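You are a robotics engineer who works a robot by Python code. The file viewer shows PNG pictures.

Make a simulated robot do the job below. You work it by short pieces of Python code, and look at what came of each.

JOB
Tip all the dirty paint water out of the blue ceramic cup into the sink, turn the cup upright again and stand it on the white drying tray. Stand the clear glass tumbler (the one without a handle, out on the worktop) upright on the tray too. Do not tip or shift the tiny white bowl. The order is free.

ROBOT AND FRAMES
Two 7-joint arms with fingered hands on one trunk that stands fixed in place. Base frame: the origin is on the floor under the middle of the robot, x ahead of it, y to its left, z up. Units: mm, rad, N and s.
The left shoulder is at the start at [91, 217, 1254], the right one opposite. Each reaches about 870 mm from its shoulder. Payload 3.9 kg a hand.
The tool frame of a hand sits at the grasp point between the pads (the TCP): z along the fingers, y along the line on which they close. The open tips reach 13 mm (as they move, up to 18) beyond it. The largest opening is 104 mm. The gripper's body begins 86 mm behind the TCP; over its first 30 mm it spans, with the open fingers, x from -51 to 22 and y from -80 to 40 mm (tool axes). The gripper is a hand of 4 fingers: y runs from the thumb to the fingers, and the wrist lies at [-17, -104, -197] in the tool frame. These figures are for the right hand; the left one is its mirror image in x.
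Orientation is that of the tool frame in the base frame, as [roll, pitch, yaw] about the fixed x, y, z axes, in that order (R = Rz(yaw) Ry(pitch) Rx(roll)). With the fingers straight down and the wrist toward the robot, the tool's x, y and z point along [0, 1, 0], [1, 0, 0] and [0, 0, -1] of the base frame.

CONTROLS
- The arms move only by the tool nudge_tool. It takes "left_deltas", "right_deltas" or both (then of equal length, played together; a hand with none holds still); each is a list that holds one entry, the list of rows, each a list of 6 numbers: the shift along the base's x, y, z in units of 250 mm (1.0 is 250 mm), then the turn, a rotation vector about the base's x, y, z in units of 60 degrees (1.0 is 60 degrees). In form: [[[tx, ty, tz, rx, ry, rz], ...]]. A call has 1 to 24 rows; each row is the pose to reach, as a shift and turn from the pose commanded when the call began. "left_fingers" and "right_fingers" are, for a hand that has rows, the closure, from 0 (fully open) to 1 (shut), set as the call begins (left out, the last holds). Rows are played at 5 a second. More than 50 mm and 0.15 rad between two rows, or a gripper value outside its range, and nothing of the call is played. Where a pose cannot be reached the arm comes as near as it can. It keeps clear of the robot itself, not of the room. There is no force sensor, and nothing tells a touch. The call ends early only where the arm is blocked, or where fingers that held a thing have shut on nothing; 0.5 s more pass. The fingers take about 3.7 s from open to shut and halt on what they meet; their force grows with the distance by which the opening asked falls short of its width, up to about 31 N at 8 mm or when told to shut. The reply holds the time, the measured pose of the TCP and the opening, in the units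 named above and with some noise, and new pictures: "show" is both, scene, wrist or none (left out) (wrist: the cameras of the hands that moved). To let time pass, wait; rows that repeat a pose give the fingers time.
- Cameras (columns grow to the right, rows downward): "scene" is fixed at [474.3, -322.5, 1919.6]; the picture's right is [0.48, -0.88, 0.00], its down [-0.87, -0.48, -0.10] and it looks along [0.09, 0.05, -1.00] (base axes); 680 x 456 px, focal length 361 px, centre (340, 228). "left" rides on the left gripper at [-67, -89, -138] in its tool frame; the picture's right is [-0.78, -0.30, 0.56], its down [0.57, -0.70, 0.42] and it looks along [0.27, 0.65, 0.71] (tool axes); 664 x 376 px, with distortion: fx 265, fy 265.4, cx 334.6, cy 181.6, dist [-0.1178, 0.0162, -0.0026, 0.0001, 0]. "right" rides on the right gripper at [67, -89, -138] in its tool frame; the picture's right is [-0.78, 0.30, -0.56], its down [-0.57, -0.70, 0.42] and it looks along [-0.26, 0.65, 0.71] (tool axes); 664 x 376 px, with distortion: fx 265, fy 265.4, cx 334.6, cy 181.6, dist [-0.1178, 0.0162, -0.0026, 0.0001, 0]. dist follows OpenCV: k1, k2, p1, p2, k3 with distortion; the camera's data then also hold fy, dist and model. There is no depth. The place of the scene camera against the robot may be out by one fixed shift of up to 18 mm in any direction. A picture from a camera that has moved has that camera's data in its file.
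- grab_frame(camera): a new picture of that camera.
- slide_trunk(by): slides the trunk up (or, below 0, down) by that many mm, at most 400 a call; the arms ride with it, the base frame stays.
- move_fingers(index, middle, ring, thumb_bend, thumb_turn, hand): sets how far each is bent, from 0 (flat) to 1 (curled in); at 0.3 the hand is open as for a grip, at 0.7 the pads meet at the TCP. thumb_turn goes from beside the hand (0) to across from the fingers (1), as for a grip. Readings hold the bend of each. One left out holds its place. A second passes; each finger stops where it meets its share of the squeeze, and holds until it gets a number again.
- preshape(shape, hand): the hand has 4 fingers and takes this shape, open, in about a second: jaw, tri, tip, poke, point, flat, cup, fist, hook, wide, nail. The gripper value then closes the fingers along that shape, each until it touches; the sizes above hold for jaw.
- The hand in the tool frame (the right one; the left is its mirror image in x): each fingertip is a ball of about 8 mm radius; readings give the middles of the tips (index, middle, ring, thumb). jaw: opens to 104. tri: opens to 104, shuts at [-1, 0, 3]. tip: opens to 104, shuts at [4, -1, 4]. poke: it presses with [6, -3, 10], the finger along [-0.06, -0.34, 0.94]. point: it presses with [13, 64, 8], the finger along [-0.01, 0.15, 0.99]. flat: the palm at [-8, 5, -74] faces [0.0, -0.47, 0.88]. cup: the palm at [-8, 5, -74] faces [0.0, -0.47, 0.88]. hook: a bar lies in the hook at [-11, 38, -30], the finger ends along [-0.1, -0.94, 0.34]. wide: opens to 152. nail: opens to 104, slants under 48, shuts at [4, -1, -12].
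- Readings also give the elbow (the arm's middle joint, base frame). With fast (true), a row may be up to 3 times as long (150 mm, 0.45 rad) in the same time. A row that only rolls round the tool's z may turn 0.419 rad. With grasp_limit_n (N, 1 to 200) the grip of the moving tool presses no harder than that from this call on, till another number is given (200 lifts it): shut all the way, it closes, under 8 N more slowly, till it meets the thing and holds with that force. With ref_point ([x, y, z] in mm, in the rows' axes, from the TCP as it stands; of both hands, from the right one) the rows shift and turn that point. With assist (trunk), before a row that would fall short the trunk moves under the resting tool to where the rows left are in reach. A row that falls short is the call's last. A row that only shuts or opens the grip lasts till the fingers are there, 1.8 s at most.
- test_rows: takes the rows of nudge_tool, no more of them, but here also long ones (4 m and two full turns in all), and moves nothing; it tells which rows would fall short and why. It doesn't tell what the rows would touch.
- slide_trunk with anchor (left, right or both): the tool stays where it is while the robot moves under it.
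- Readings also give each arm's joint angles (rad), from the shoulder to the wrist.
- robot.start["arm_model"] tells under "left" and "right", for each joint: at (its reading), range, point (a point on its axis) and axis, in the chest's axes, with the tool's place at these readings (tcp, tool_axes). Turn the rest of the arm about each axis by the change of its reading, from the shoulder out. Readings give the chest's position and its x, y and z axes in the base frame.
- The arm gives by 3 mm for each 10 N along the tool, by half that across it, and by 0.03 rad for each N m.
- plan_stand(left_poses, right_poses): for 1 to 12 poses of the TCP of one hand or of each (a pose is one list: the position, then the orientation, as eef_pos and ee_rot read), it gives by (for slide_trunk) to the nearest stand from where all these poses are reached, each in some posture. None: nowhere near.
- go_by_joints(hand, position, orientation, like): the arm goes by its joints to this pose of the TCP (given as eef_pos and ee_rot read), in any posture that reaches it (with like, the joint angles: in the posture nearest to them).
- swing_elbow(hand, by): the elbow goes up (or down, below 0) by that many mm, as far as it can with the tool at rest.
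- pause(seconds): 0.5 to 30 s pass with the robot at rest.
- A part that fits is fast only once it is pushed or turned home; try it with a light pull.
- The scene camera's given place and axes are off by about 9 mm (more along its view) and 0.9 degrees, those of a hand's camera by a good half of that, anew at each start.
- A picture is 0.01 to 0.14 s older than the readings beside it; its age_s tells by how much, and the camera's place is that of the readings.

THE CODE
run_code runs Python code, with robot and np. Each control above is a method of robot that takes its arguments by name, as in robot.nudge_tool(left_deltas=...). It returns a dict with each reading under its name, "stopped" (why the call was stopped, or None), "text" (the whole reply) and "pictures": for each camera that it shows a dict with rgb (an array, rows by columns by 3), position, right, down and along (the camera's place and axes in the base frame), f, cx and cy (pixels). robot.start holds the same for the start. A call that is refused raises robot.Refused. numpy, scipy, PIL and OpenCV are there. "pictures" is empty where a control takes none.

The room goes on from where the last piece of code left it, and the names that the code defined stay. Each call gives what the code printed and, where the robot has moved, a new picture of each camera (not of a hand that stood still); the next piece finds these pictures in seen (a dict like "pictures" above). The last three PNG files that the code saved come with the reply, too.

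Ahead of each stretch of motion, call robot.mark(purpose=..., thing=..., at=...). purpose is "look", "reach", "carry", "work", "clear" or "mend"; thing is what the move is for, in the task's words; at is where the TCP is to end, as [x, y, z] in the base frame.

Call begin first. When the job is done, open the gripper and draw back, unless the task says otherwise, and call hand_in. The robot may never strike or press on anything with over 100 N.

Request:
begin()

```text
The code runs in /workdir/runs/start0.
clock: 0.0
left_eef_pos: [610.4, 25.3, 1213.9]
left_ee_rot: [3.14, 0.0, 1.571]
left_gripper_width: 103.6
left_shape: jaw
left_bend: [0.3, 0.3, 0.3, 0.3, 0.98]
left_fingertips: [[-12.7, 59.5, 4.0], [10.3, 60.1, 4.3], [35.0, 60.2, -0.4], [-0.4, -60.0, 0.8]]
left_joint angles: [1.515, 0.792, -0.846, 1.475, -2.053, 1.627, -2.258]
left_elbow: [357.9, 329.1, 1294.0]
right_eef_pos: [423.5, -344.8, 1271.8]
right_ee_rot: [-3.141, 0.0, 1.571]
right_gripper_width: 103.7
right_shape: jaw
right_bend: [0.3, 0.3, 0.3, 0.3, 0.98]
right_fingertips: [[12.0, 58.9, 3.1], [-11.5, 60.0, 4.6], [-34.5, 58.9, 0.1], [0.3, -59.3, 1.0]]
right_joint angles: [0.23, 1.403, 0.614, 2.314, 1.555, -1.831, 0.714]
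right_elbow: [126.0, -509.7, 1213.2]
trunk travel left (down, up): [-688.0, 252.0]
chest position: [0.2, 0.3, 1235.3]
chest axes: [[1.0, 0.0002, -0.0002], [-0.0002, 1.0, 0.0001], [0.0002, -0.0001, 1.0]]
at 0 s; pictures: scene, right, left
```

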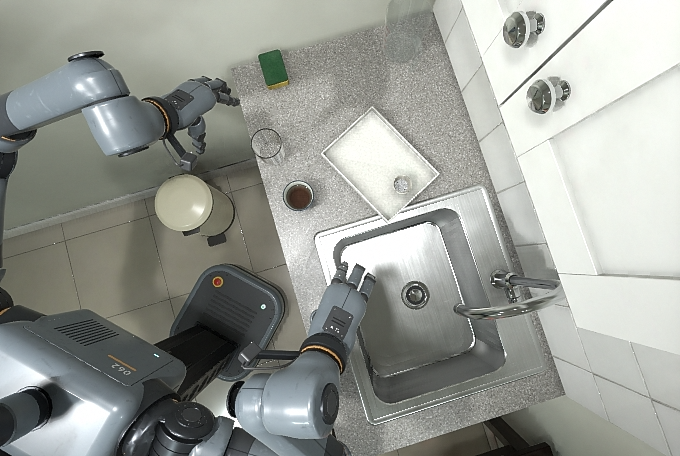

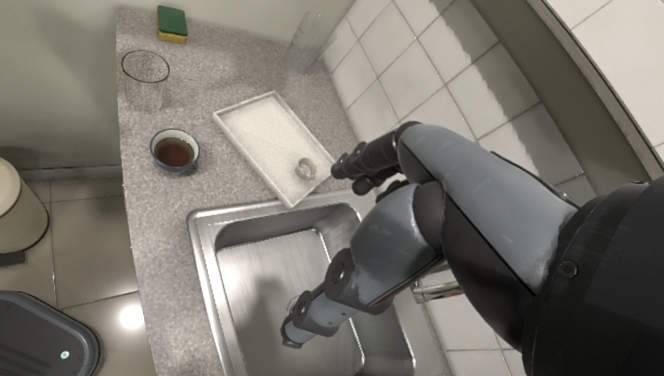

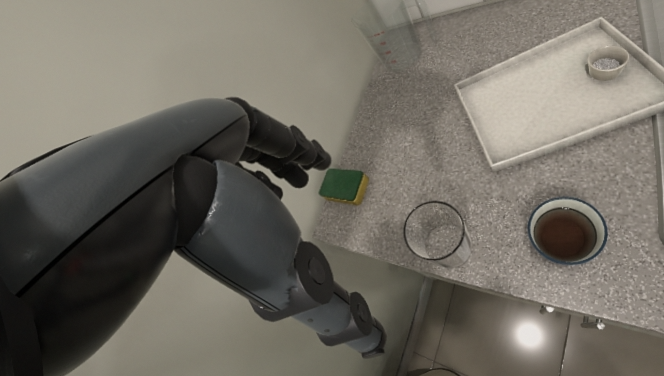

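```python
import cv2, json
from PIL import Image
S=robot.start
print(S.keys())
for k,p in S['pictures'].items():
    print(k,{a:(b if a!='rgb' else b.shape) for a,b in p.items()})
print(S['arm_model'])
def save(img,name,box=None,s=3):
    if box: img=img[box[1]:box[3],box[0]:box[2]]
    Image.fromarray(cv2.resize(img,None,fx=s,fy=s,interpolation=cv2.INTER_CUBIC)).save(name)
P0=S['pictures']
save(P0['scene']['rgb'],'a.png',(220,0,480,240),5)
save(P0['left']['rgb'],'b.png',(300,0,664,320),4)
save(P0['right']['rgb'],'c.png',(90,0,380,250),5)
```

```text
dict_keys(['stopped', 'text', 'clock', 'left_eef_pos', 'left_ee_rot', 'left_gripper_width', 'left_shape', 'left_bend', 'left_fingertips', 'left_joint angles', 'left_elbow', 'right_eef_pos', 'right_ee_rot', 'right_gripper_width', 'right_shape', 'right_bend', 'right_fingertips', 'right_joint angles', 'right_elbow', 'trunk travel left (down, up)', 'chest position', 'chest axes', 'pictures', 'arm_model'])
scene {'position': array([ 474.3, -322.5, 1919.6]), 'right': array([ 0.4825, -0.8759,  0.    ]), 'down': array([-0.8717, -0.4803, -0.0973]), 'along': array([ 0.0852,  0.0469, -0.9953]), 'f': 361.4, 'cx': 340.0, 'cy': 228.0, 'age_s': 0.051, 'rgb': (456, 680, 3)}
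right {'position': array([ 334.4, -278.2, 1408.7]), 'right': array([ 0.2952, -0.7763,  0.557 ]), 'down': array([-0.7017, -0.5718, -0.425 ]), 'along': array([ 0.6484, -0.2655, -0.7136]), 'f': 265.0, 'cx': 334.6, 'cy': 181.6, 'fy': 265.4, 'dist': array([-1.178e-01,  1.620e-02, -2.600e-03,  1.000e-04,  0.000e+00]), 'model': 'radial', 'age_s': 0.025, 'rgb': (376, 664, 3)}
left {'position': array([ 520.6,  -41.6, 1352.4]), 'right': array([-0.2949, -0.7758, -0.5578]), 'down': array([-0.7018,  0.5721, -0.4247]), 'along': array([ 0.6485,  0.2662, -0.7131]), 'f': 265.0, 'cx': 334.6, 'cy': 181.6, 'fy': 265.4, 'dist': array([-1.178e-01,  1.620e-02, -2.600e-03,  1.000e-04,  0.000e+00]), 'model': 'radial', 'age_s': 0.052, 'rgb': (376, 664, 3)}
{'left': {'at': [1.51495, 0.79168, -0.84579, 1.47393, -2.05338, 1.62612, -2.25846], 'range': [[-1.15192, 2.96706], [-0.40143, 2.56563], [-2.56563, 2.56563], [0.03491, 2.51327], [-2.86234, 2.86234], [-2.00713, 2.00713], [-3.00197, 3.00197]], 'point': [[69.8, 153.7, 0.1], [90.3, 217.5, 18.6], [166.6, 257.8, 26.6], [356.4, 327.7, 57.8], [433.0, 259.7, 105.8], [504.6, 41.9, 175.9], [537.7, 41.9, 132.0]], 'axis': [[0.0001, -0.9554, -0.2954], [0.0557, -0.295, 0.9539], [-0.8801, -0.4656, -0.0926], [0.271, -0.3326, -0.9033], [-0.473, 0.7713, -0.4259], [0.6169, 0.6351, 0.465], [-0.6019, 0.0, 0.7985]], 'slides': [False, False, False, False, False, False, False], 'tcp': [609.1, 25.0, -20.6], 'tool_axes': [[-0.0003, 1.0, -0.0003], [1.0, 0.0003, 0.0002], [0.0002, -0.0003, -1.0]]}, 'right': {'at': [0.23126, 1.40377, 0.61401, 2.31483, 1.55456, -1.83068, 0.71367], 'range': [[-1.15192, 2.96706], [-0.40143, 2.56563], [-2.56563, 2.56563], [0.03491, 2.51327], [-2.86234, 2.86234], [-2.00713, 2.00713], [-3.00197, 3.00197]], 'point': [[69.8, -153.4, 0.1], [74.5, -222.8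, 0.6], [83.4, -308.0, -12.8], [124.5, -508.2, -22.2], [187.2, -461.6, 59.5], [318.7, -361.5, 233.2], [351.8, -361.5, 189.3]], 'axis': [[-0.0001, -0.9553, 0.2956], [-0.9734, -0.0677, -0.2191], [0.1032, -0.9826, -0.1547], [-0.7282, -0.1806, 0.6612], [0.4286, 0.6328, 0.6448], [0.5229, -0.7558, 0.3941], [0.6019, 0.0001, -0.7985]], 'slides': [False, False, False, False, False, False, False], 'tcp': [423.2, -344.7, 36.7], 'tool_axes': [[-0.0003, 1.0, -0.0002], [1.0, 0.0003, 0.0001], [0.0001, -0.0002, -1.0]]}}
at 0 s; pictures: a.png, b.png, c.png
```

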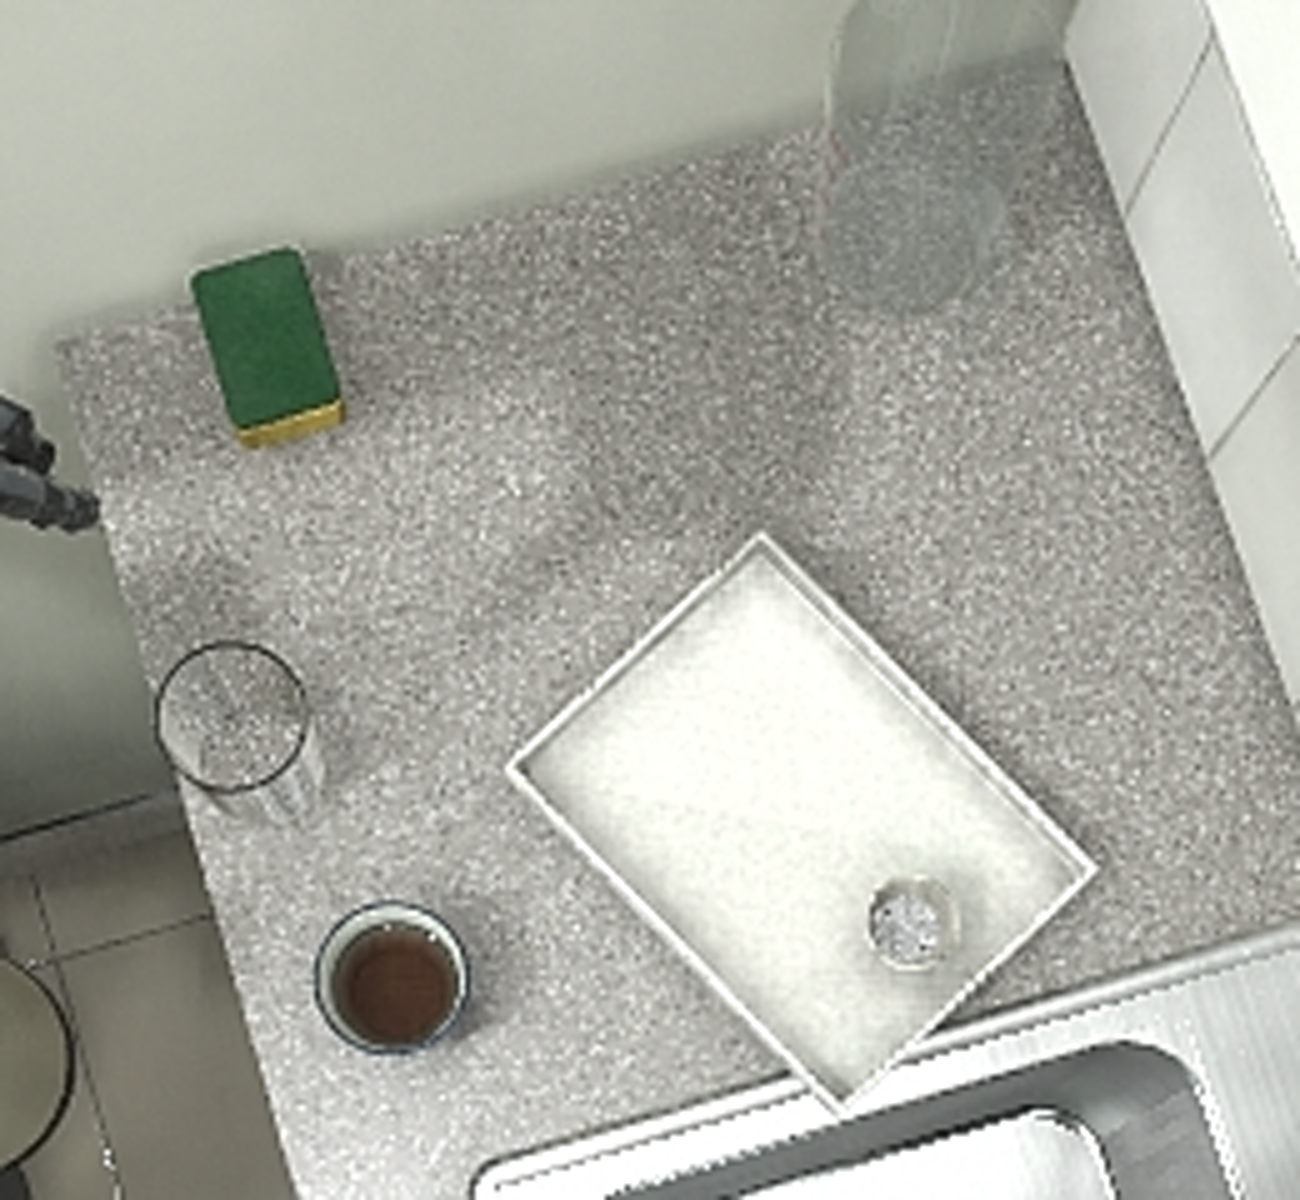

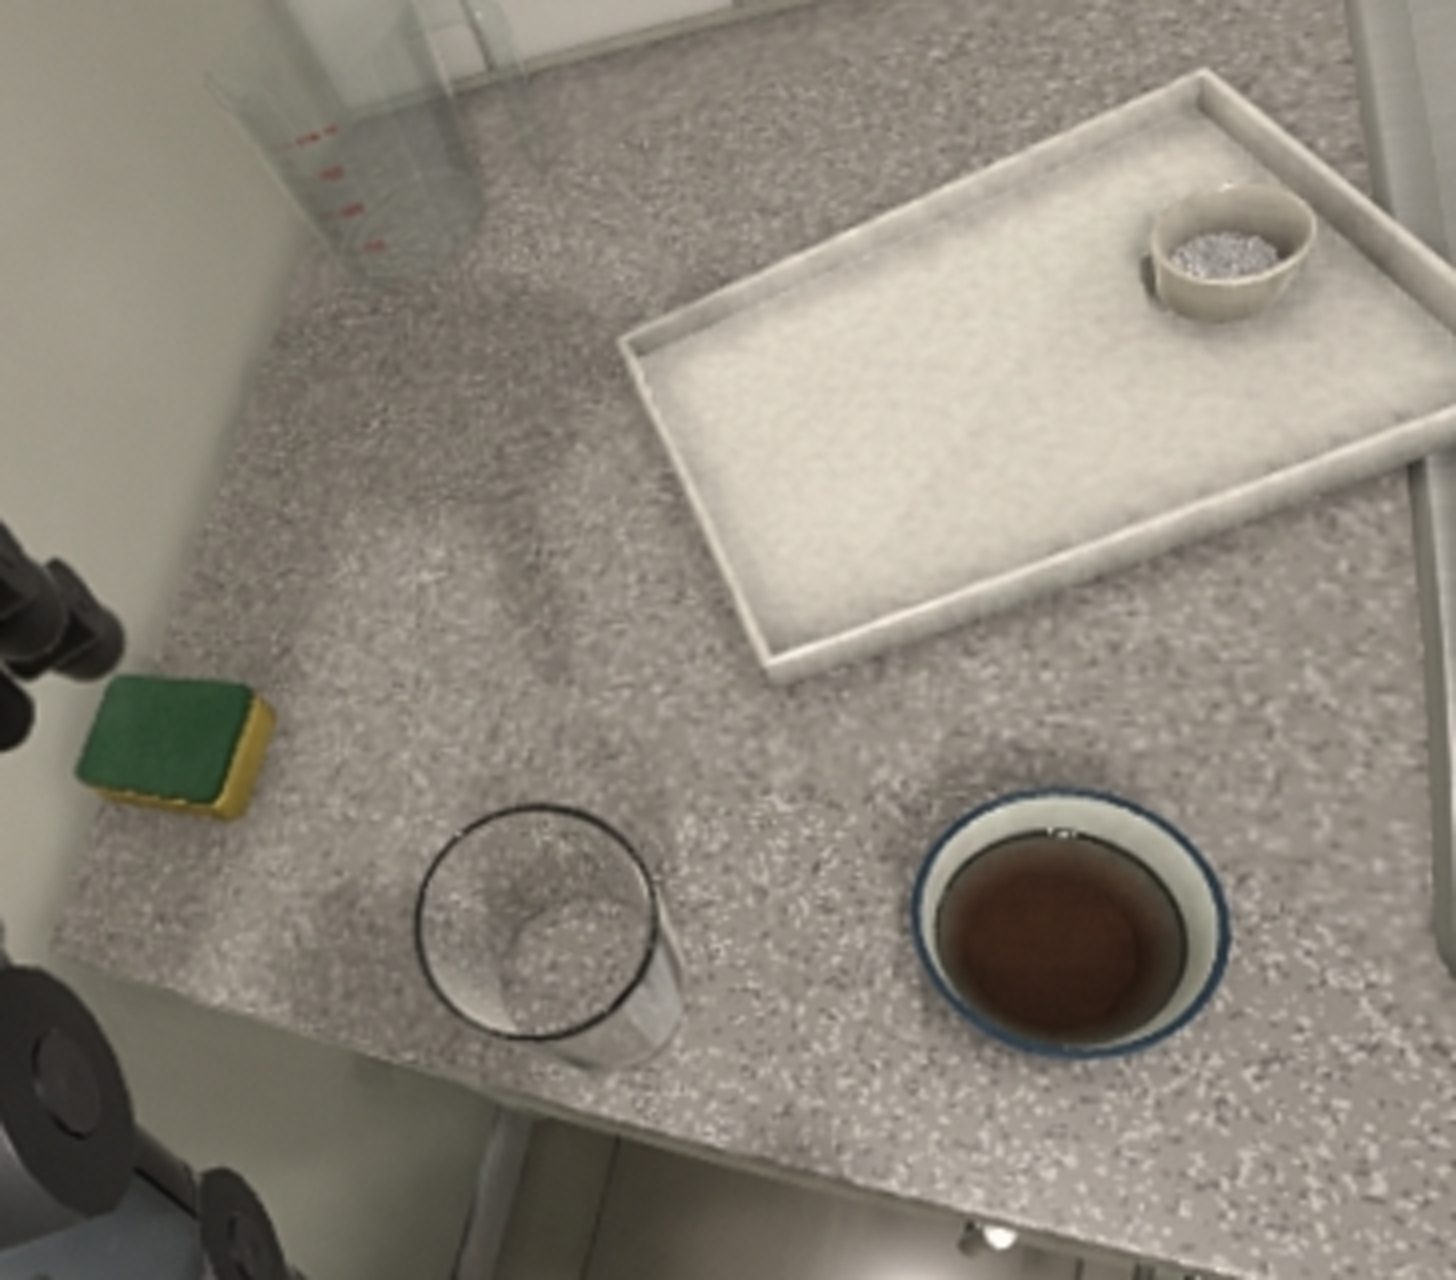

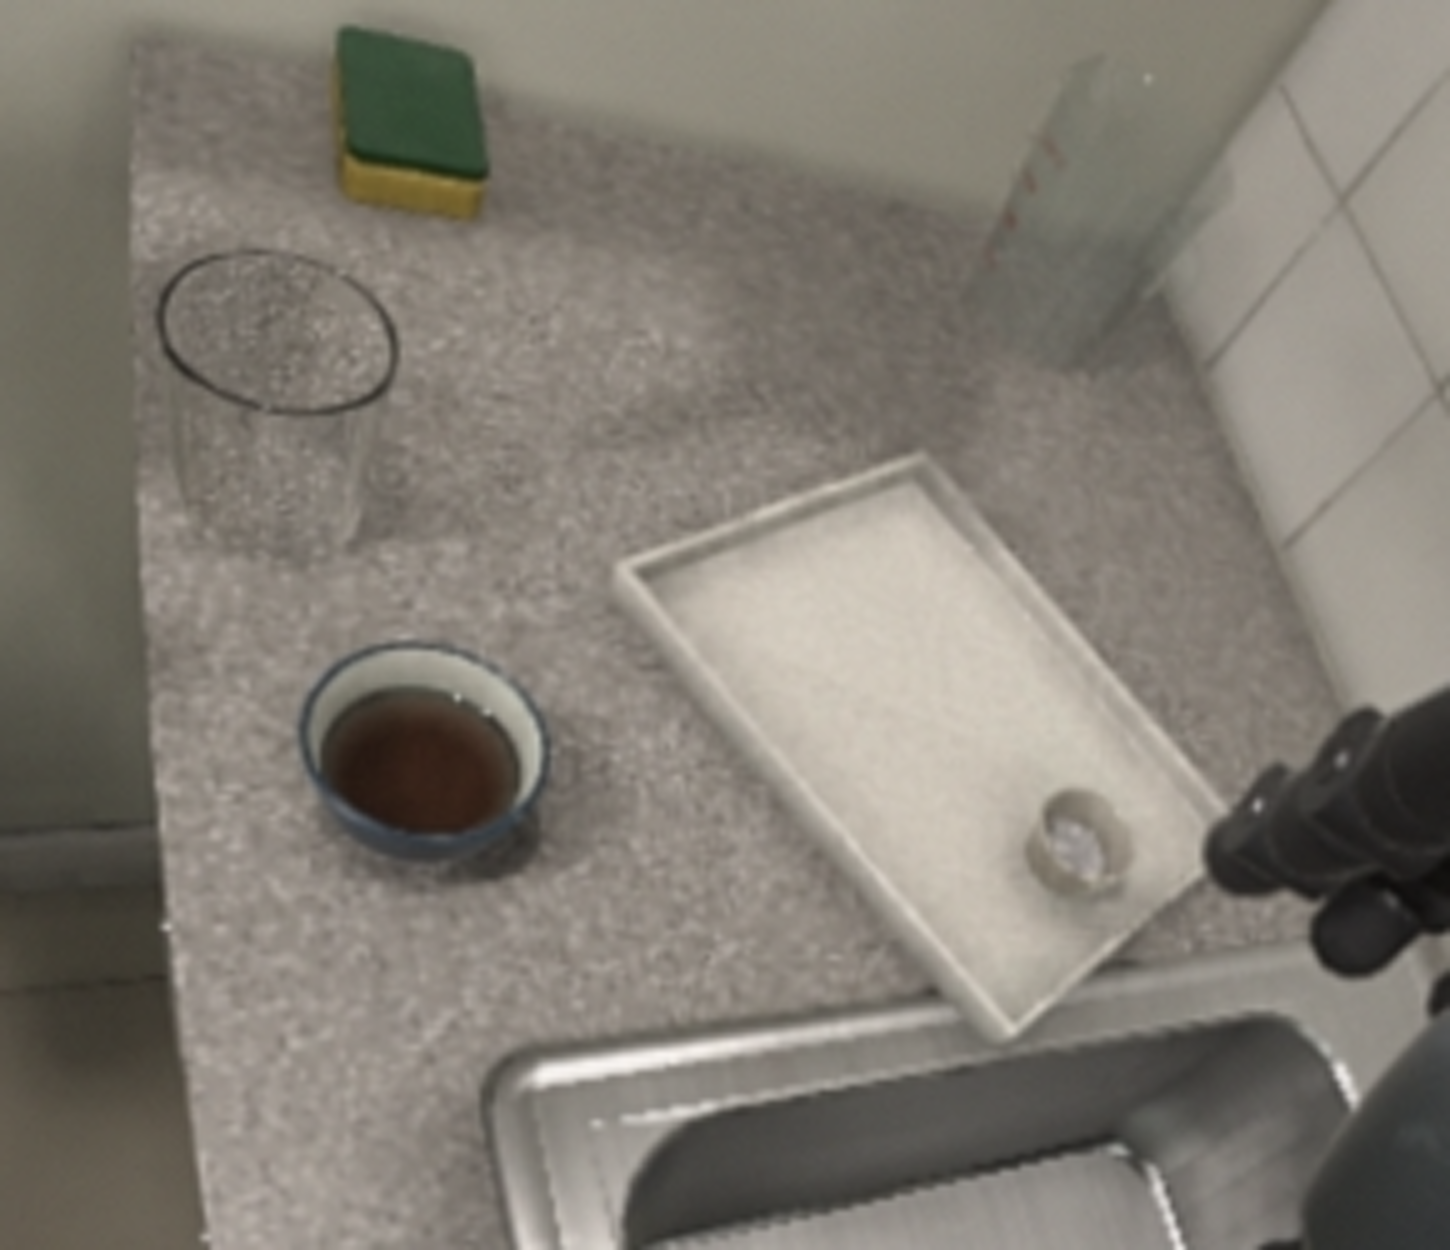

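```python
from scipy.spatial.transform import Rotation as Rot
from scipy.optimize import least_squares
np.set_printoptions(precision=3,suppress=True,linewidth=160)
def KD(p):
    K=np.array([[p['f'],0,p['cx']],[0,p.get('fy',p['f']),p['cy']],[0,0,1.]]);return K,np.array(p.get('dist',np.zeros(5)),float)
def RC(p): return np.array([p['right'],p['down'],p['along']]).T
def ray(p,uv):
    K,D=KD(p)
    n=cv2.undistortPointsIter(np.array([[uv]],float),K,D,None,None,(3,100,1e-9))[0,0]
    d=RC(p)@np.array([n[0],n[1],1]);return np.array(p['position']),d/np.linalg.norm(d)
def proj(p,X):
    K,D=KD(p);X=np.atleast_2d(X).astype(float)
    c=(X-p['position'])@RC(p)
    return cv2.projectPoints(c,np.zeros(3),np.zeros(3),K,D)[0][:,0]
def onz(p,uv,z):
    o,d=ray(p,uv);return o+d*(z-o[2])/d[2]
def tri(obs):
    A=np.zeros((3,3));b=np.zeros(3);rs=[]
    for p,uv in obs:
        o,d=ray(p,uv);M=np.eye(3)-np.outer(d,d);A+=M;b+=M@o;rs.append((o,M))
    X=np.linalg.solve(A,b);return X,np.array([np.linalg.norm(M@(X-o)) for o,M in rs])
a=lambda u,v:(220+(u+.5)/5-.5,(v+.5)/5-.5)
b=lambda u,v:(300+(u+.5)/4-.5,(v+.5)/4-.5)
c=lambda u,v:(90+(u+.5)/5-.5,(v+.5)/5-.5)
pts={'trayA':(a(762,534),b(620,341),c(924,455)),
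'trayB':(a(509,768),b(769,666),c(619,570)),
'trayC':(a(1099,868),b(1204,70),None),
'trayD':(a(843,1116),None,c(1010,1034)),
'cup':(a(392,977),b(1071,922),c(424,742)),
'glass':(a(232,716),b(538,921),c(278,331)),
'bowl':(a(913,921),b(1233,235),c(1085,835)),
'corner':(a(55,340),b(52,945),c(135,40)),
'sp1':(a(238,428),b(213,803),c(345,155)),
'sp2':(a(341,397),b(254,686),c(488,176)),
'sp3':(a(296,248),b(113,674),c(468,52)),
'sp4':(a(192,273),b(76,777),c(338,27)),
}
for k,v in pts.items():
    obs=[(P0[n],uv) for n,uv in zip(['scene','left','right'],v) if uv]
    print(k,*tri(obs), tri(obs[1:])[0] if len(obs)==3 else '')
```

```text
trayA [ 901.916 -196.321  941.191] [6.865 7.37  8.91 ] [ 912.332 -201.066  930.812]
trayB [ 716.57  -137.123  941.169] [6.599 6.154 6.483] [ 722.771 -140.449  931.487]
trayC [ 817.395 -441.006  959.626] [0.364 0.364] 
trayD [ 634.693 -385.669  934.575] [0.766 0.766] 
cup [ 578.343 -143.957  971.656] [6.384 4.482 5.049] [ 579.797 -147.365  965.859]
glass [ 656.298  -12.242 1006.597] [8.343 4.751 5.177] [660.798 -14.314 999.331]
bowl [ 740.373 -369.901  958.937] [4.093 7.271 8.479] [ 740.74  -372.818  956.548]
corner [828.173 227.173 903.588] [11.886  6.576  8.174] [853.371 242.797 875.684]
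sp1 [819.579  93.709 937.423] [8.653 6.809 7.214] [840.138 101.12  915.428]
sp2 [859.318  46.446 945.652] [9.882 6.558 8.451] [879.516  49.866 925.584]
sp3 [924.007 112.228 947.467] [9.885 7.334 9.366] [955.808 123.029 920.209]
sp4 [886.781 160.035 939.103] [10.641  6.896  8.639] [916.256 173.267 911.56 ]
at 0 s; pictures: none, as the robot has not moved
```

```python
def pose(r,h): return np.array(r[h+'_eef_pos'],float),Rot.from_euler('xyz',r[h+'_ee_rot']).as_matrix()
def tips(r,h):
    p,R=pose(r,h);return p+np.array(r[h+'_fingertips'])@R.T
def over(p,X,name,box=None,s=4,rad=None,gam=1):
    img=p['rgb']
    if gam!=1: img=(255*(img/255.)**gam).astype(np.uint8)
    if box is None: box=(0,0,img.shape[1],img.shape[0])
    im=cv2.resize(img[box[1]:box[3],box[0]:box[2]],None,fx=s,fy=s,interpolation=cv2.INTER_CUBIC)
    if X is not None:
      X=np.atleast_2d(X)
      for x,uv in zip(X,proj(p,X)):
        d=(x-p['position'])@p['along']
        if d<10 or np.abs(uv).max()>3000: continue
        q=((uv-np.array(box[:2])+.5)*s-.5)
        cv2.circle(im,(int(round(q[0])),int(round(q[1]))),2 if rad else 1,(255,0,0),-1)
        if rad: cv2.circle(im,(int(round(q[0])),int(round(q[1]))),int(rad*p['f']/d*s),(0,255,0),1)
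    Image.fromarray(im).save(name)
T=np.vstack([tips(S,'left'),tips(S,'right')])
def avg(cam,n=6):
    fs=[robot.grab_frame(camera=cam)['pictures'][cam] for i in range(n)]
    p=dict(fs[-1]);p['rgb']=np.mean([f['rgb'] for f in fs],0).round().astype(np.uint8)
    for k in ['position','right','down','along']: p[k]=np.mean([f[k] for f in fs],0)
    return p
over(P0['scene'],T,'a.png',(170,50,400,310),6,8)
over(P0['left'],T[:4],'b.png',(220,100,440,376),5,8,.6)
over(P0['right'],T[4:],'c.png',(240,100,460,376),5,8,.6)
```

```text
at 0 s; pictures: a.png, b.png, c.png
```

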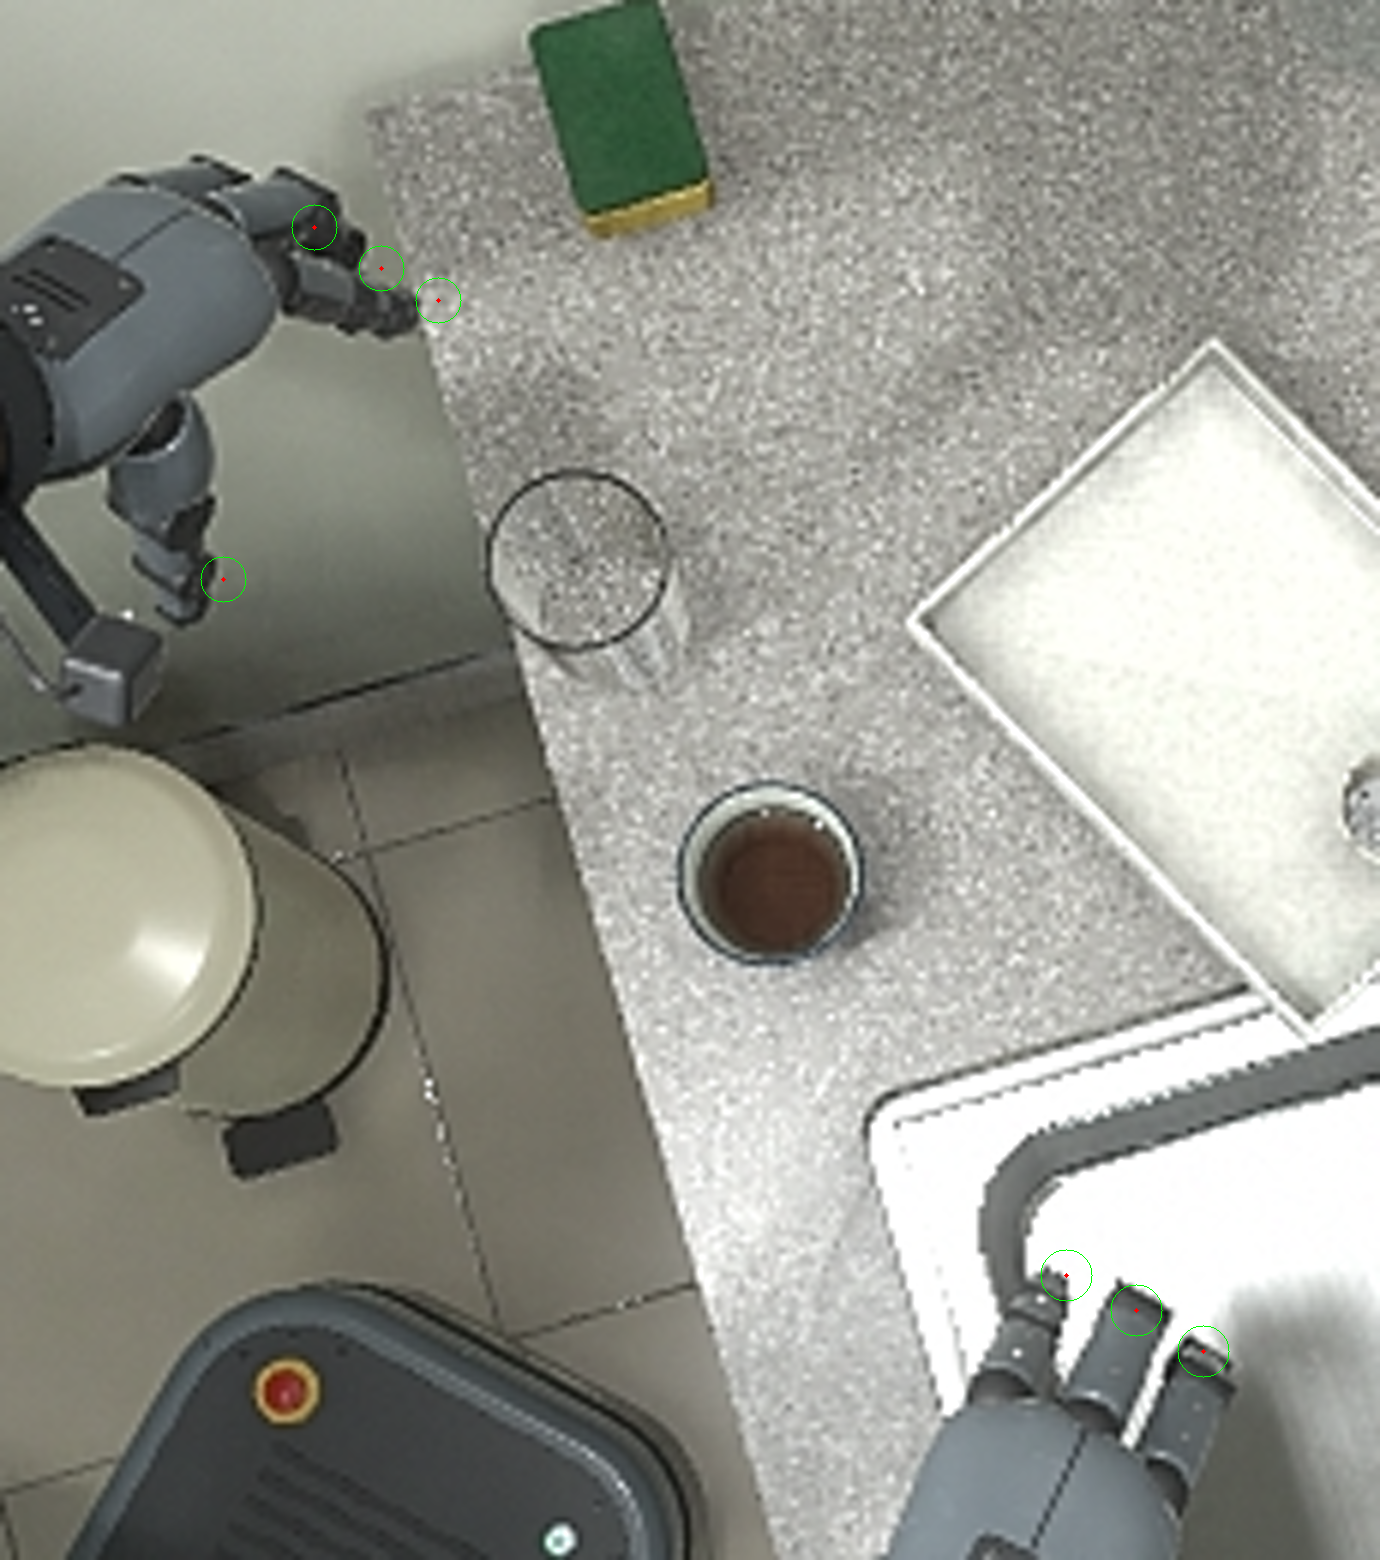

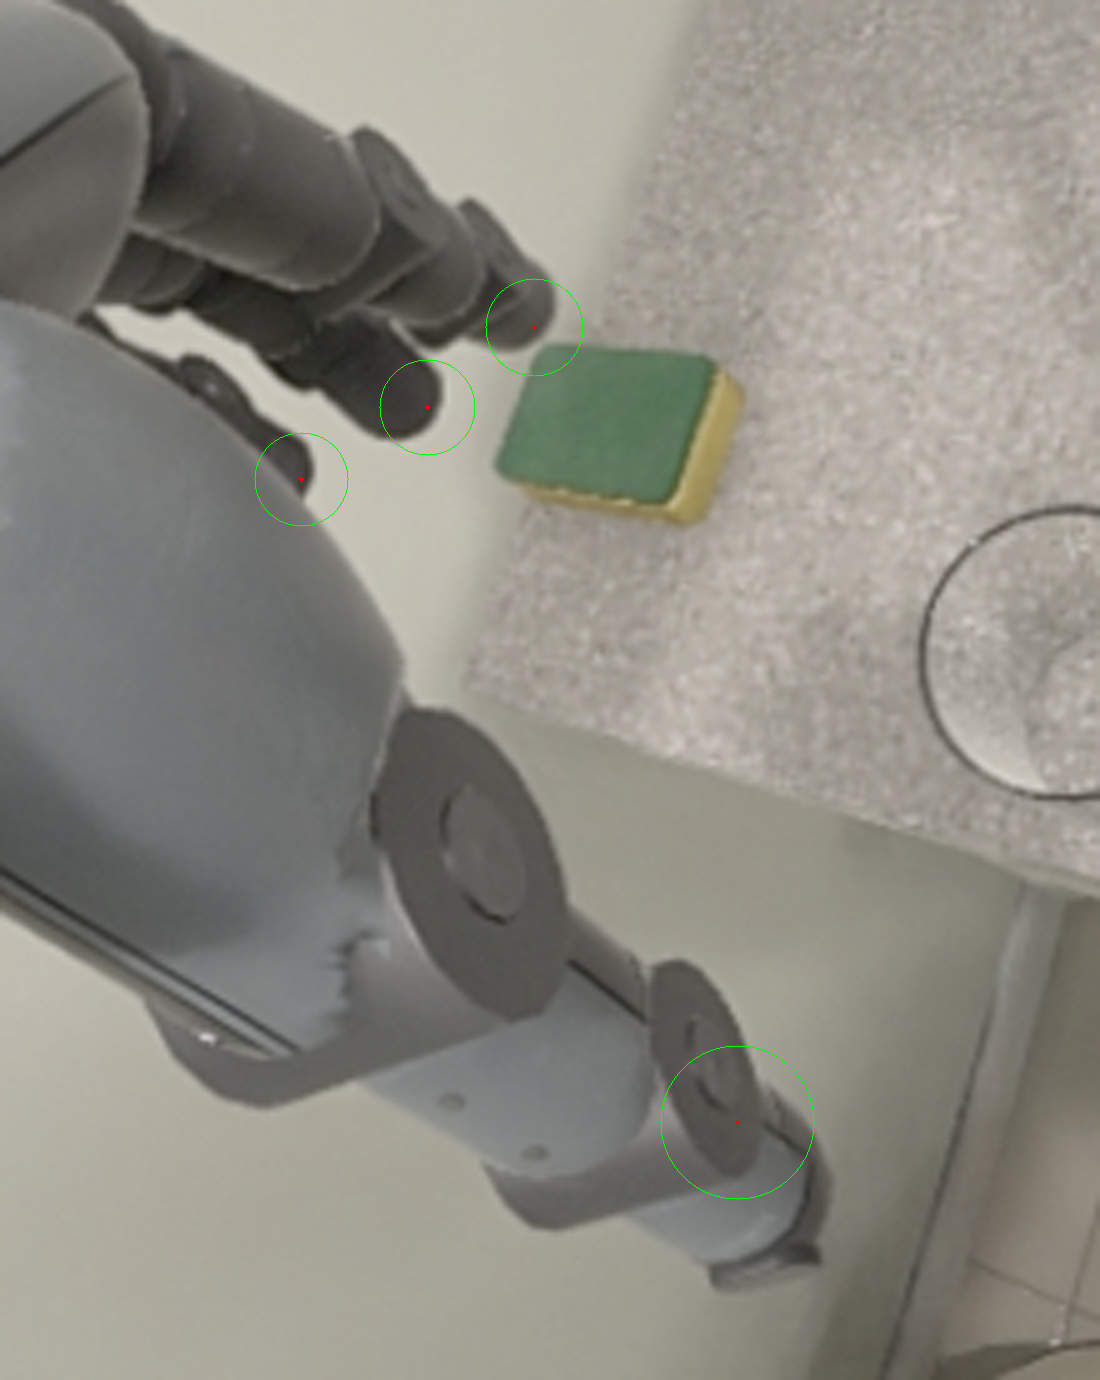

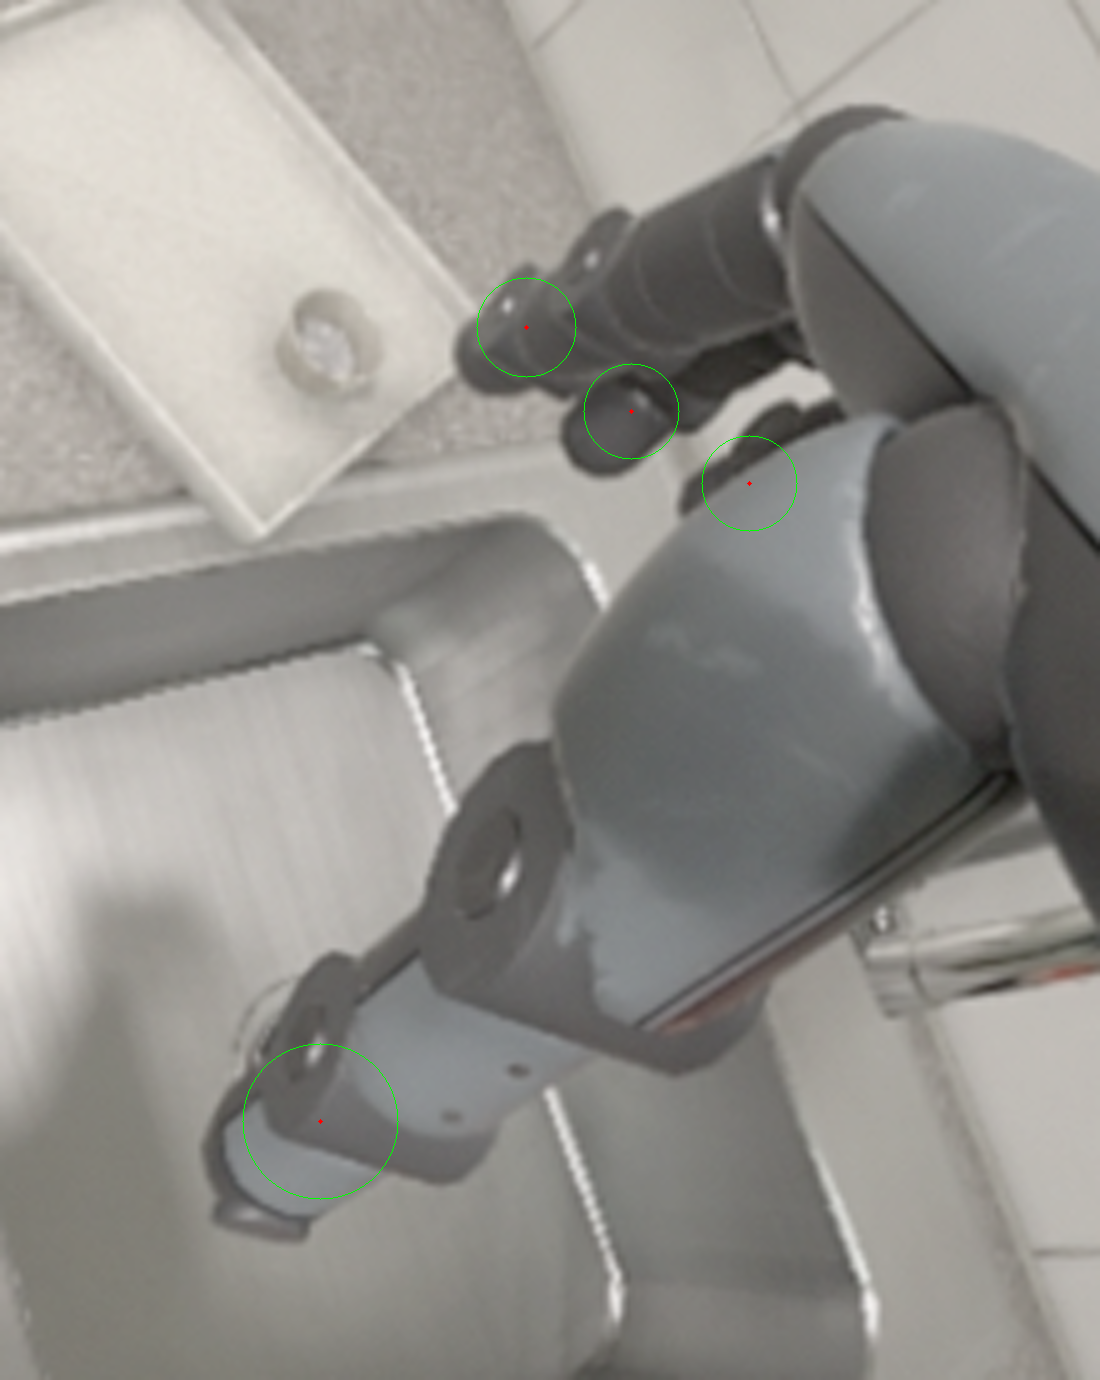

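```python
A0={k:avg(k,6) for k in ['scene','left','right']}
def rect(p,z,x0=400,x1=1150,y0=-650,y1=260,res=1.):
    xs=np.arange(x1,x0,-res);ys=np.arange(y1,y0,-res)
    X,Y=np.meshgrid(xs,ys,indexing='ij')
    W=np.stack([X,Y,np.full_like(X,z)],-1).reshape(-1,3)
    uv=fproj(p,W).reshape(len(xs),len(ys),2).astype(np.float32)
    return cv2.remap(p['rgb'],uv[...,0],uv[...,1],cv2.INTER_CUBIC)
def fproj(p,X):
    K,D=KD(p);c=(np.atleast_2d(X)-p['position'])@RC(p)
    x=c[:,0]/c[:,2];y=c[:,1]/c[:,2];r2=x*x+y*y
    k=1+D[0]*r2+D[1]*r2**2
    xd=x*k+2*D[2]*x*y+D[3]*(r2+2*x*x);yd=y*k+D[2]*(r2+2*y*y)+2*D[3]*x*y
    return np.stack([K[0,0]*xd+K[0,2],K[1,1]*yd+K[1,2]],-1)
RR={k:rect(A0[k],910) for k in A0}
for n,k in zip('abc',RR): Image.fromarray(RR[k]).save(n+'.png')
```

```text
at 0 s; pictures: a.png, b.png, c.png
```

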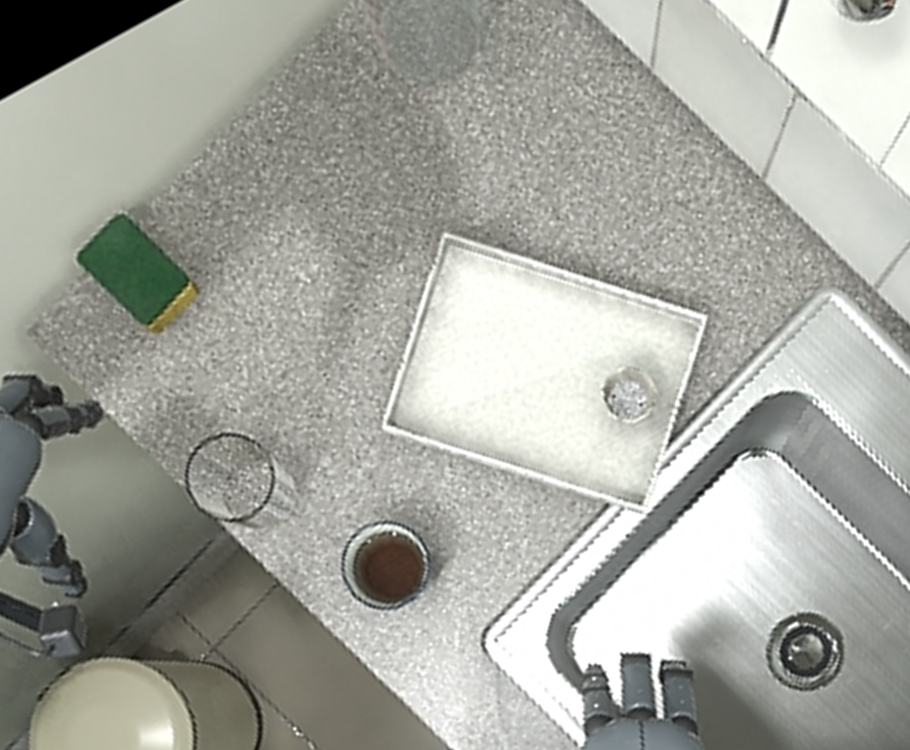

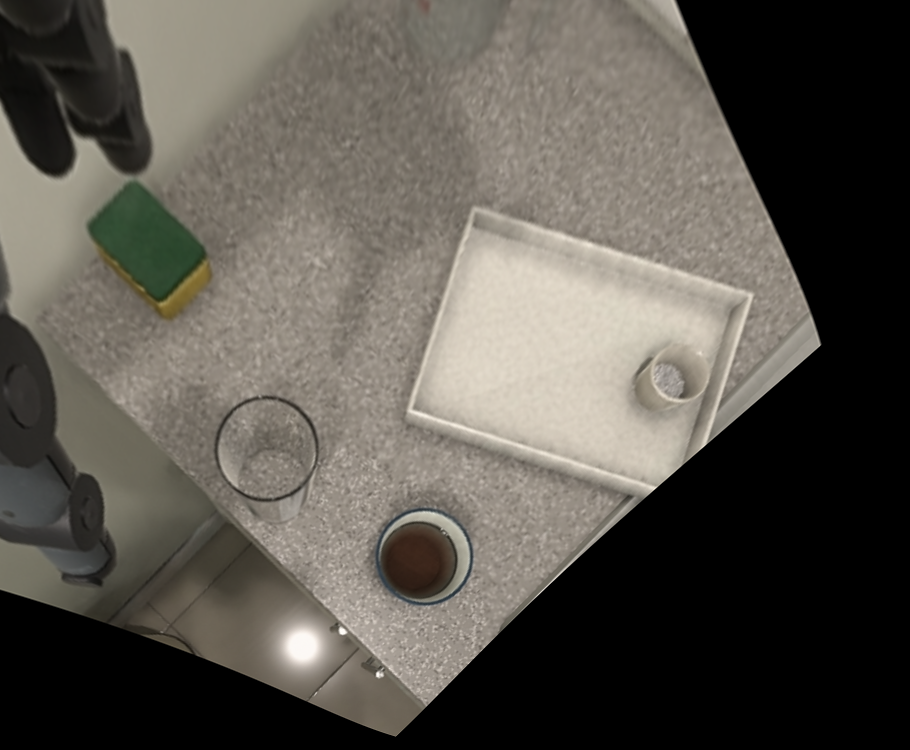

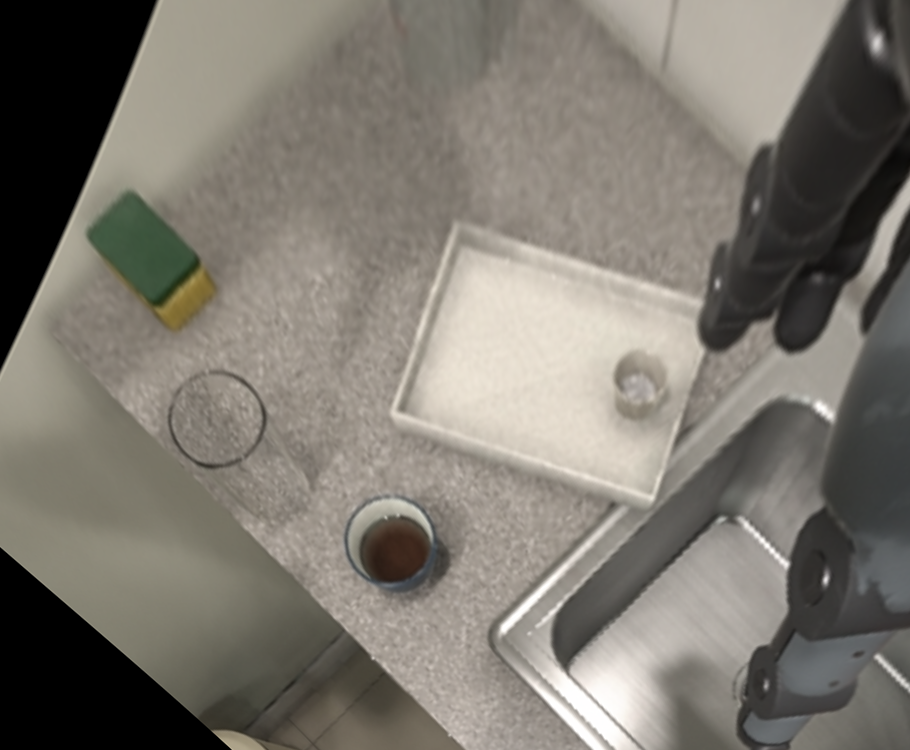

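```python
def bp(im):
    g=cv2.cvtColor(im,cv2.COLOR_RGB2GRAY).astype(np.float32)
    return cv2.GaussianBlur(g,(0,0),1.5)-cv2.GaussianBlur(g,(0,0),7)
mask=np.zeros(RR['scene'].shape[:2],np.uint8)
cv2.fillPoly(mask,[np.array([[60,330],[350,30],[570,30],[800,270],[470,630],[520,740],[460,740]])],1)
cv2.fillPoly(mask,[np.array([[435,200],[750,285],[660,530],[370,440]])],0)
for cx,cy,r in [(140,260,90),(240,470,90),(395,560,70),(430,40,70)]: cv2.circle(mask,(cx,cy),r,0,-1)
def matches(pa,pb,z=910,w=28,sr=30,th=.4,mask=mask):
    Ba,Bb=bp(rect(pa,z)),bp(rect(pb,z));out=[]
    for i in range(w+sr,750-w-sr,20):
        for j in range(w+sr,910-w-sr,20):
            if mask[i-w:i+w,j-w:j+w].min()==0: continue
            m=cv2.matchTemplate(Bb[i-w-sr:i+w+sr+1,j-w-sr:j+w+sr+1],Ba[i-w:i+w+1,j-w:j+w+1],cv2.TM_CCOEFF_NORMED)
            _,mx,_,(u,v)=cv2.minMaxLoc(m)
            if mx<th or u in(0,2*sr) or v in (0,2*sr): continue
            du=.5*(m[v,u-1]-m[v,u+1])/(m[v,u-1]-2*mx+m[v,u+1]);dv=.5*(m[v-1,u]-m[v+1,u])/(m[v-1,u]-2*mx+m[v+1,u])
            Xa=np.array([1150-i,260-j,z]);Xb=Xa-np.array([v+dv-sr,u+du-sr,0])
            out.append((fproj(pa,Xa)[0],fproj(pb,Xb)[0],Xa,Xb-Xa,mx))
    return out
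M={}
for p,q in [('scene','left'),('scene','right'),('right','left')]:
    M[p,q]=matches(A0[p],A0[q]);print(p,q,len(M[p,q]))
    for m in M[p,q][::12]: print(m[2],m[3],round(m[4],2))
```

```text
scene left 125
[1092 -278  910] [ 20.21  -21.539   0.   ] 0.66
[1012  -58  910] [ 17.623 -15.835   0.   ] 0.81
[1012 -358  910] [ 17.501 -22.999   0.   ] 0.75
[ 992 -258  910] [ 17.193 -20.295   0.   ] 0.89
[ 972 -118  910] [ 16.672 -17.04    0.   ] 0.88
[952 -18 910] [ 16.035 -14.425   0.   ] 0.86
[ 952 -398  910] [ 15.914 -24.028   0.   ] 0.9
[912 -38 910] [ 14.942 -14.889   0.   ] 0.88
[872 -38 910] [ 14.024 -14.825   0.   ] 0.9
[832 -18 910] [ 12.912 -14.177   0.   ] 0.9
[792 -58 910] [ 11.901 -15.076   0.   ] 0.87
scene right 126
[1092 -278  910] [-10.316 -13.156   0.   ] 0.53
[1012  -58  910] [ -6.054 -17.034   0.   ] 0.53
[1012 -358  910] [-9.331 -9.751  0.   ] 0.56
[ 992 -258  910] [ -7.336 -11.836   0.   ] 0.65
[ 972 -118  910] [ -5.286 -14.978   0.   ] 0.69
[952 -18 910] [ -3.678 -17.704   0.   ] 0.72
[ 952 -398  910] [-8.036 -7.762  0.   ] 0.68
[912 -38 910] [ -2.342 -16.458   0.   ] 0.65
[872 -38 910] [ -1.99  -15.682   0.   ] 0.79
[832 -18 910] [ -0.935 -15.783   0.   ] 0.8
[792 -58 910] [ -0.041 -14.179   0.   ] 0.79
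right left 122
[1052 -278  910] [28.91  -8.039  0.   ] 0.79
[1012 -118  910] [24.541 -0.668  0.   ] 0.75
[992 -78 910] [22.784  1.365  0.   ] 0.66
[ 992 -318  910] [ 26.108 -10.808   0.   ] 0.73
[ 972 -258  910] [23.63  -8.173  0.   ] 0.74
[952 -78 910] [20.218  0.9    0.   ] 0.74
[932 -38 910] [18.137  2.752  0.   ] 0.77
[912 -98 910] [18.316 -0.673  0.   ] 0.72
[872 -98 910] [16.37  -1.172  0.   ] 0.8
[832 -78 910] [13.944 -0.392  0.   ] 0.84
[ 632 -238  910] [  5.352 -10.599   0.   ] 0.86
at 0 s; pictures: none, as the robot has not moved
```

```python
def corr(p,d):
    q=dict(p);R=RC(p);U,_,Vt=np.linalg.svd(R);R=U@Vt
    q['position']=p['position']+R@d[:3];R2=R@Rot.from_rotvec(d[3:]).as_matrix()
    q['right'],q['down'],q['along']=R2.T;return q
def nrm(p,uv):
    K,D=KD(p);n=cv2.undistortPointsIter(np.array(uv,float).reshape(-1,1,2),K,D,None,None,(3,100,1e-9))[:,0]
    return np.c_[n,np.ones(len(n))]
def hit(p,n,z):
    d=n@RC(p).T;return p['position']+d*((z-p['position'][2])/d[:,2])[:,None]
# rim points by radial search for darkest line
def rimpts(p,c0,r0,z,dr=5,blue=False):
    g=p['rgb'].astype(np.float32);g=g[...,0] if blue else g.mean(2)
    out=[]
    for t in np.linspace(0,2*np.pi,48,endpoint=False):
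        rs=np.linspace(r0-dr,r0+dr,51)
        X=np.c_[c0[0]+rs*np.cos(t),c0[1]+rs*np.sin(t),np.full(51,z)]
        uv=fproj(p,X).astype(np.float32)
        v=cv2.remap(g,uv[None,:,0],uv[None,:,1],cv2.INTER_CUBIC)[0]
        k=v.argmin()
        if 0<k<50: out.append(uv[k])
    return np.array(out)
names=['scene','left','right']
rims={}
for o,z,r in [('cup',970,40),('glass',1005,39)]:
    for n,uv in zip(names,pts[o]):
        rims[o,n]=nrm(A0[n],rimpts(A0[n],onz(A0[n],uv,z),r,z,blue=o=='cup'))
MN={k:(nrm(A0[k[0]],[m[0] for m in v]),nrm(A0[k[1]],[m[1] for m in v])) for k,v in M.items()}
cr=lambda x0,y0,s:(lambda u,v:(x0+(u+.5)/s-.5,y0+(v+.5)/s-.5))
ca,cb,cc=cr(170,50,6),cr(220,100,5),cr(240,100,5)
tipobs=[('scene',0,ca(398,310),1.5),('scene',3,ca(192,585),2),('scene',4,ca(1043,1290),2),
('left',0,cb(508,302),1.5),('left',1,cb(395,390),1.2),('right',0,cc(502,348),1.5),('right',1,cc(608,428),1.2)]
tray={k:[(n,nrm(A0[n],[uv])) for n,uv in zip(names,pts[k]) if uv] for k in ['trayA','trayB','trayC','trayD']}
def res(x,v=False):
    C={n:corr(A0[n],x[6*i:6*i+6]) for i,n in enumerate(names)}
    r=[x[0:3]/np.array([9,9,12]),x[3:6]/.01,x[6:9]/3.5,x[9:12]/.006,x[12:15]/3.5,x[15:18]/.006]
    for (p,q),(na,nb) in MN.items(): r.append((hit(C[p],na,x[18])-hit(C[q],nb,x[18]))[:,:2].ravel()/1.5)
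    for j,o in enumerate(['cup','glass']):
        cx,cy,z,rad=x[19+4*j:23+4*j]
        for n in names:
            h=hit(C[n],rims[o,n],z);e=np.hypot(h[:,0]-cx,h[:,1]-cy)-rad;r.append(e/1.2)
            if v: print(o,n,e.mean().round(2),e.std().round(2))
    for k,ob in tray.items():
        H=np.array([hit(C[n],m,x[27])[0] for n,m in ob]);r.append((H-H.mean(0))[:,:2].ravel()/2)
        if v: print(k,H.mean(0),H.std(0))
    for n,i,uv,s in tipobs:
        e=fproj(C[n],T[i])[0]-uv;r.append(e/s)
        if v: print(n,i,e)
    return np.concatenate(r)
x0=np.r_[np.zeros(18),910,578,-144,970,40,656,-12,1005,39,935]
sol=least_squares(res,x0,loss='soft_l1',x_scale='jac');x=sol.x
res(x,True);print(x[:18].reshape(3,6));print(x[18:]);print(np.sqrt(np.diag(np.linalg.inv(sol.jac.T@sol.jac)))[18:])
DC={n:x[6*i:6*i+6] for i,n in enumerate(names)};C0={n:corr(A0[n],DC[n]) for n in names}
```

```text
cup scene -0.44 1.38
cup left -0.12 0.18
cup right 0.51 1.13
glass scene 0.05 0.44
glass left -0.14 0.25
glass right 0.12 0.41
trayA [ 874.062 -191.783  972.968] [0.508 0.5   0.   ]
trayB [ 699.81  -135.999  972.968] [0.318 0.567 0.   ]
trayC [ 800.539 -430.062  972.968] [0.177 0.426 0.   ]
trayD [ 624.233 -372.762  972.968] [0.891 1.311 0.   ]
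scene 0 [ 5.171 -6.577]
scene 3 [ 2.23  -3.446]
scene 4 [8.49  0.877]
left 0 [0.816 0.981]
left 1 [ 2.616 -0.727]
right 0 [-186.527 -220.709]
right 1 [-221.307 -247.368]
[[-10.099  -8.587  30.864  -0.009   0.005   0.002]
 [  2.596   3.452  -3.884  -0.      0.005  -0.   ]
 [  3.026 -13.938 -12.301   0.005  -0.001  -0.008]]
[ 954.451  572.425 -141.947  997.933   37.966  641.765  -19.017 1039.209   36.1    972.968]
[12.403  4.706  2.044 11.309  0.94   6.138  2.348 10.349  0.894 12.057]
at 0 s; pictures: none, as the robot has not moved
```

```python
tipobs=[('scene',0,ca(398,310),1.5),('scene',3,ca(192,585),2),('scene',4,ca(1043,1290),2),
('left',0,cb(508,302),1.5),('left',1,cb(395,390),1.2),('right',4,cc(502,348),1.5),('right',5,cc(608,428),1.2)]
sol=least_squares(res,x0,loss='soft_l1',x_scale='jac');x=sol.x
res(x,True);print(x[:18].reshape(3,6));print(x[18:]);print(np.sqrt(np.diag(np.linalg.inv(sol.jac.T@sol.jac)))[18:])
C={n:corr(A0[n],x[6*i:6*i+6]) for i,n in enumerate(names)}
for (p,q),(na,nb) in MN.items():
    e=np.linalg.norm((hit(C[p],na,x[18])-hit(C[q],nb,x[18])),axis=1);print(p,q,np.percentile(e,[50,90,100]))
```

```text
cup scene -0.48 1.52
cup left -0.07 0.2
cup right 0.48 1.24
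glass scene -0.01 0.48
glass left -0.07 0.29
glass right 0.1 0.46
trayA [ 910.321 -198.721  933.433] [0.47  0.505 0.   ]
trayB [ 723.968 -137.842  933.433] [0.378 0.555 0.   ]
trayC [ 829.435 -452.816  933.433] [0.055 0.406 0.   ]
trayD [ 641.037 -390.027  933.433] [0.904 1.362 0.   ]
scene 0 [ 0.431 -1.058]
scene 3 [-1.19   0.727]
scene 4 [ 0.8   -0.104]
left 0 [-0.322 -0.256]
left 1 [-0.131 -0.441]
right 4 [-0.235  0.218]
right 5 [-0.666  0.513]
[[ 0.82  -4.599  9.289 -0.002  0.008  0.01 ]
 [ 2.711  3.804 13.453  0.003  0.004  0.005]
 [ 3.184 -2.435 -4.909  0.004  0.003 -0.001]]
[ 913.392  587.412 -143.411  960.365   40.563  662.513  -12.482 1004.204   38.648  933.433]
[5.008 2.99  0.769 4.521 0.318 3.283 1.396 4.146 0.294 5.07 ]
scene left [0.185 0.301 0.439]
scene right [0.277 0.567 0.746]
right left [0.297 0.653 0.837]
at 0 s; pictures: none, as the robot has not moved
```

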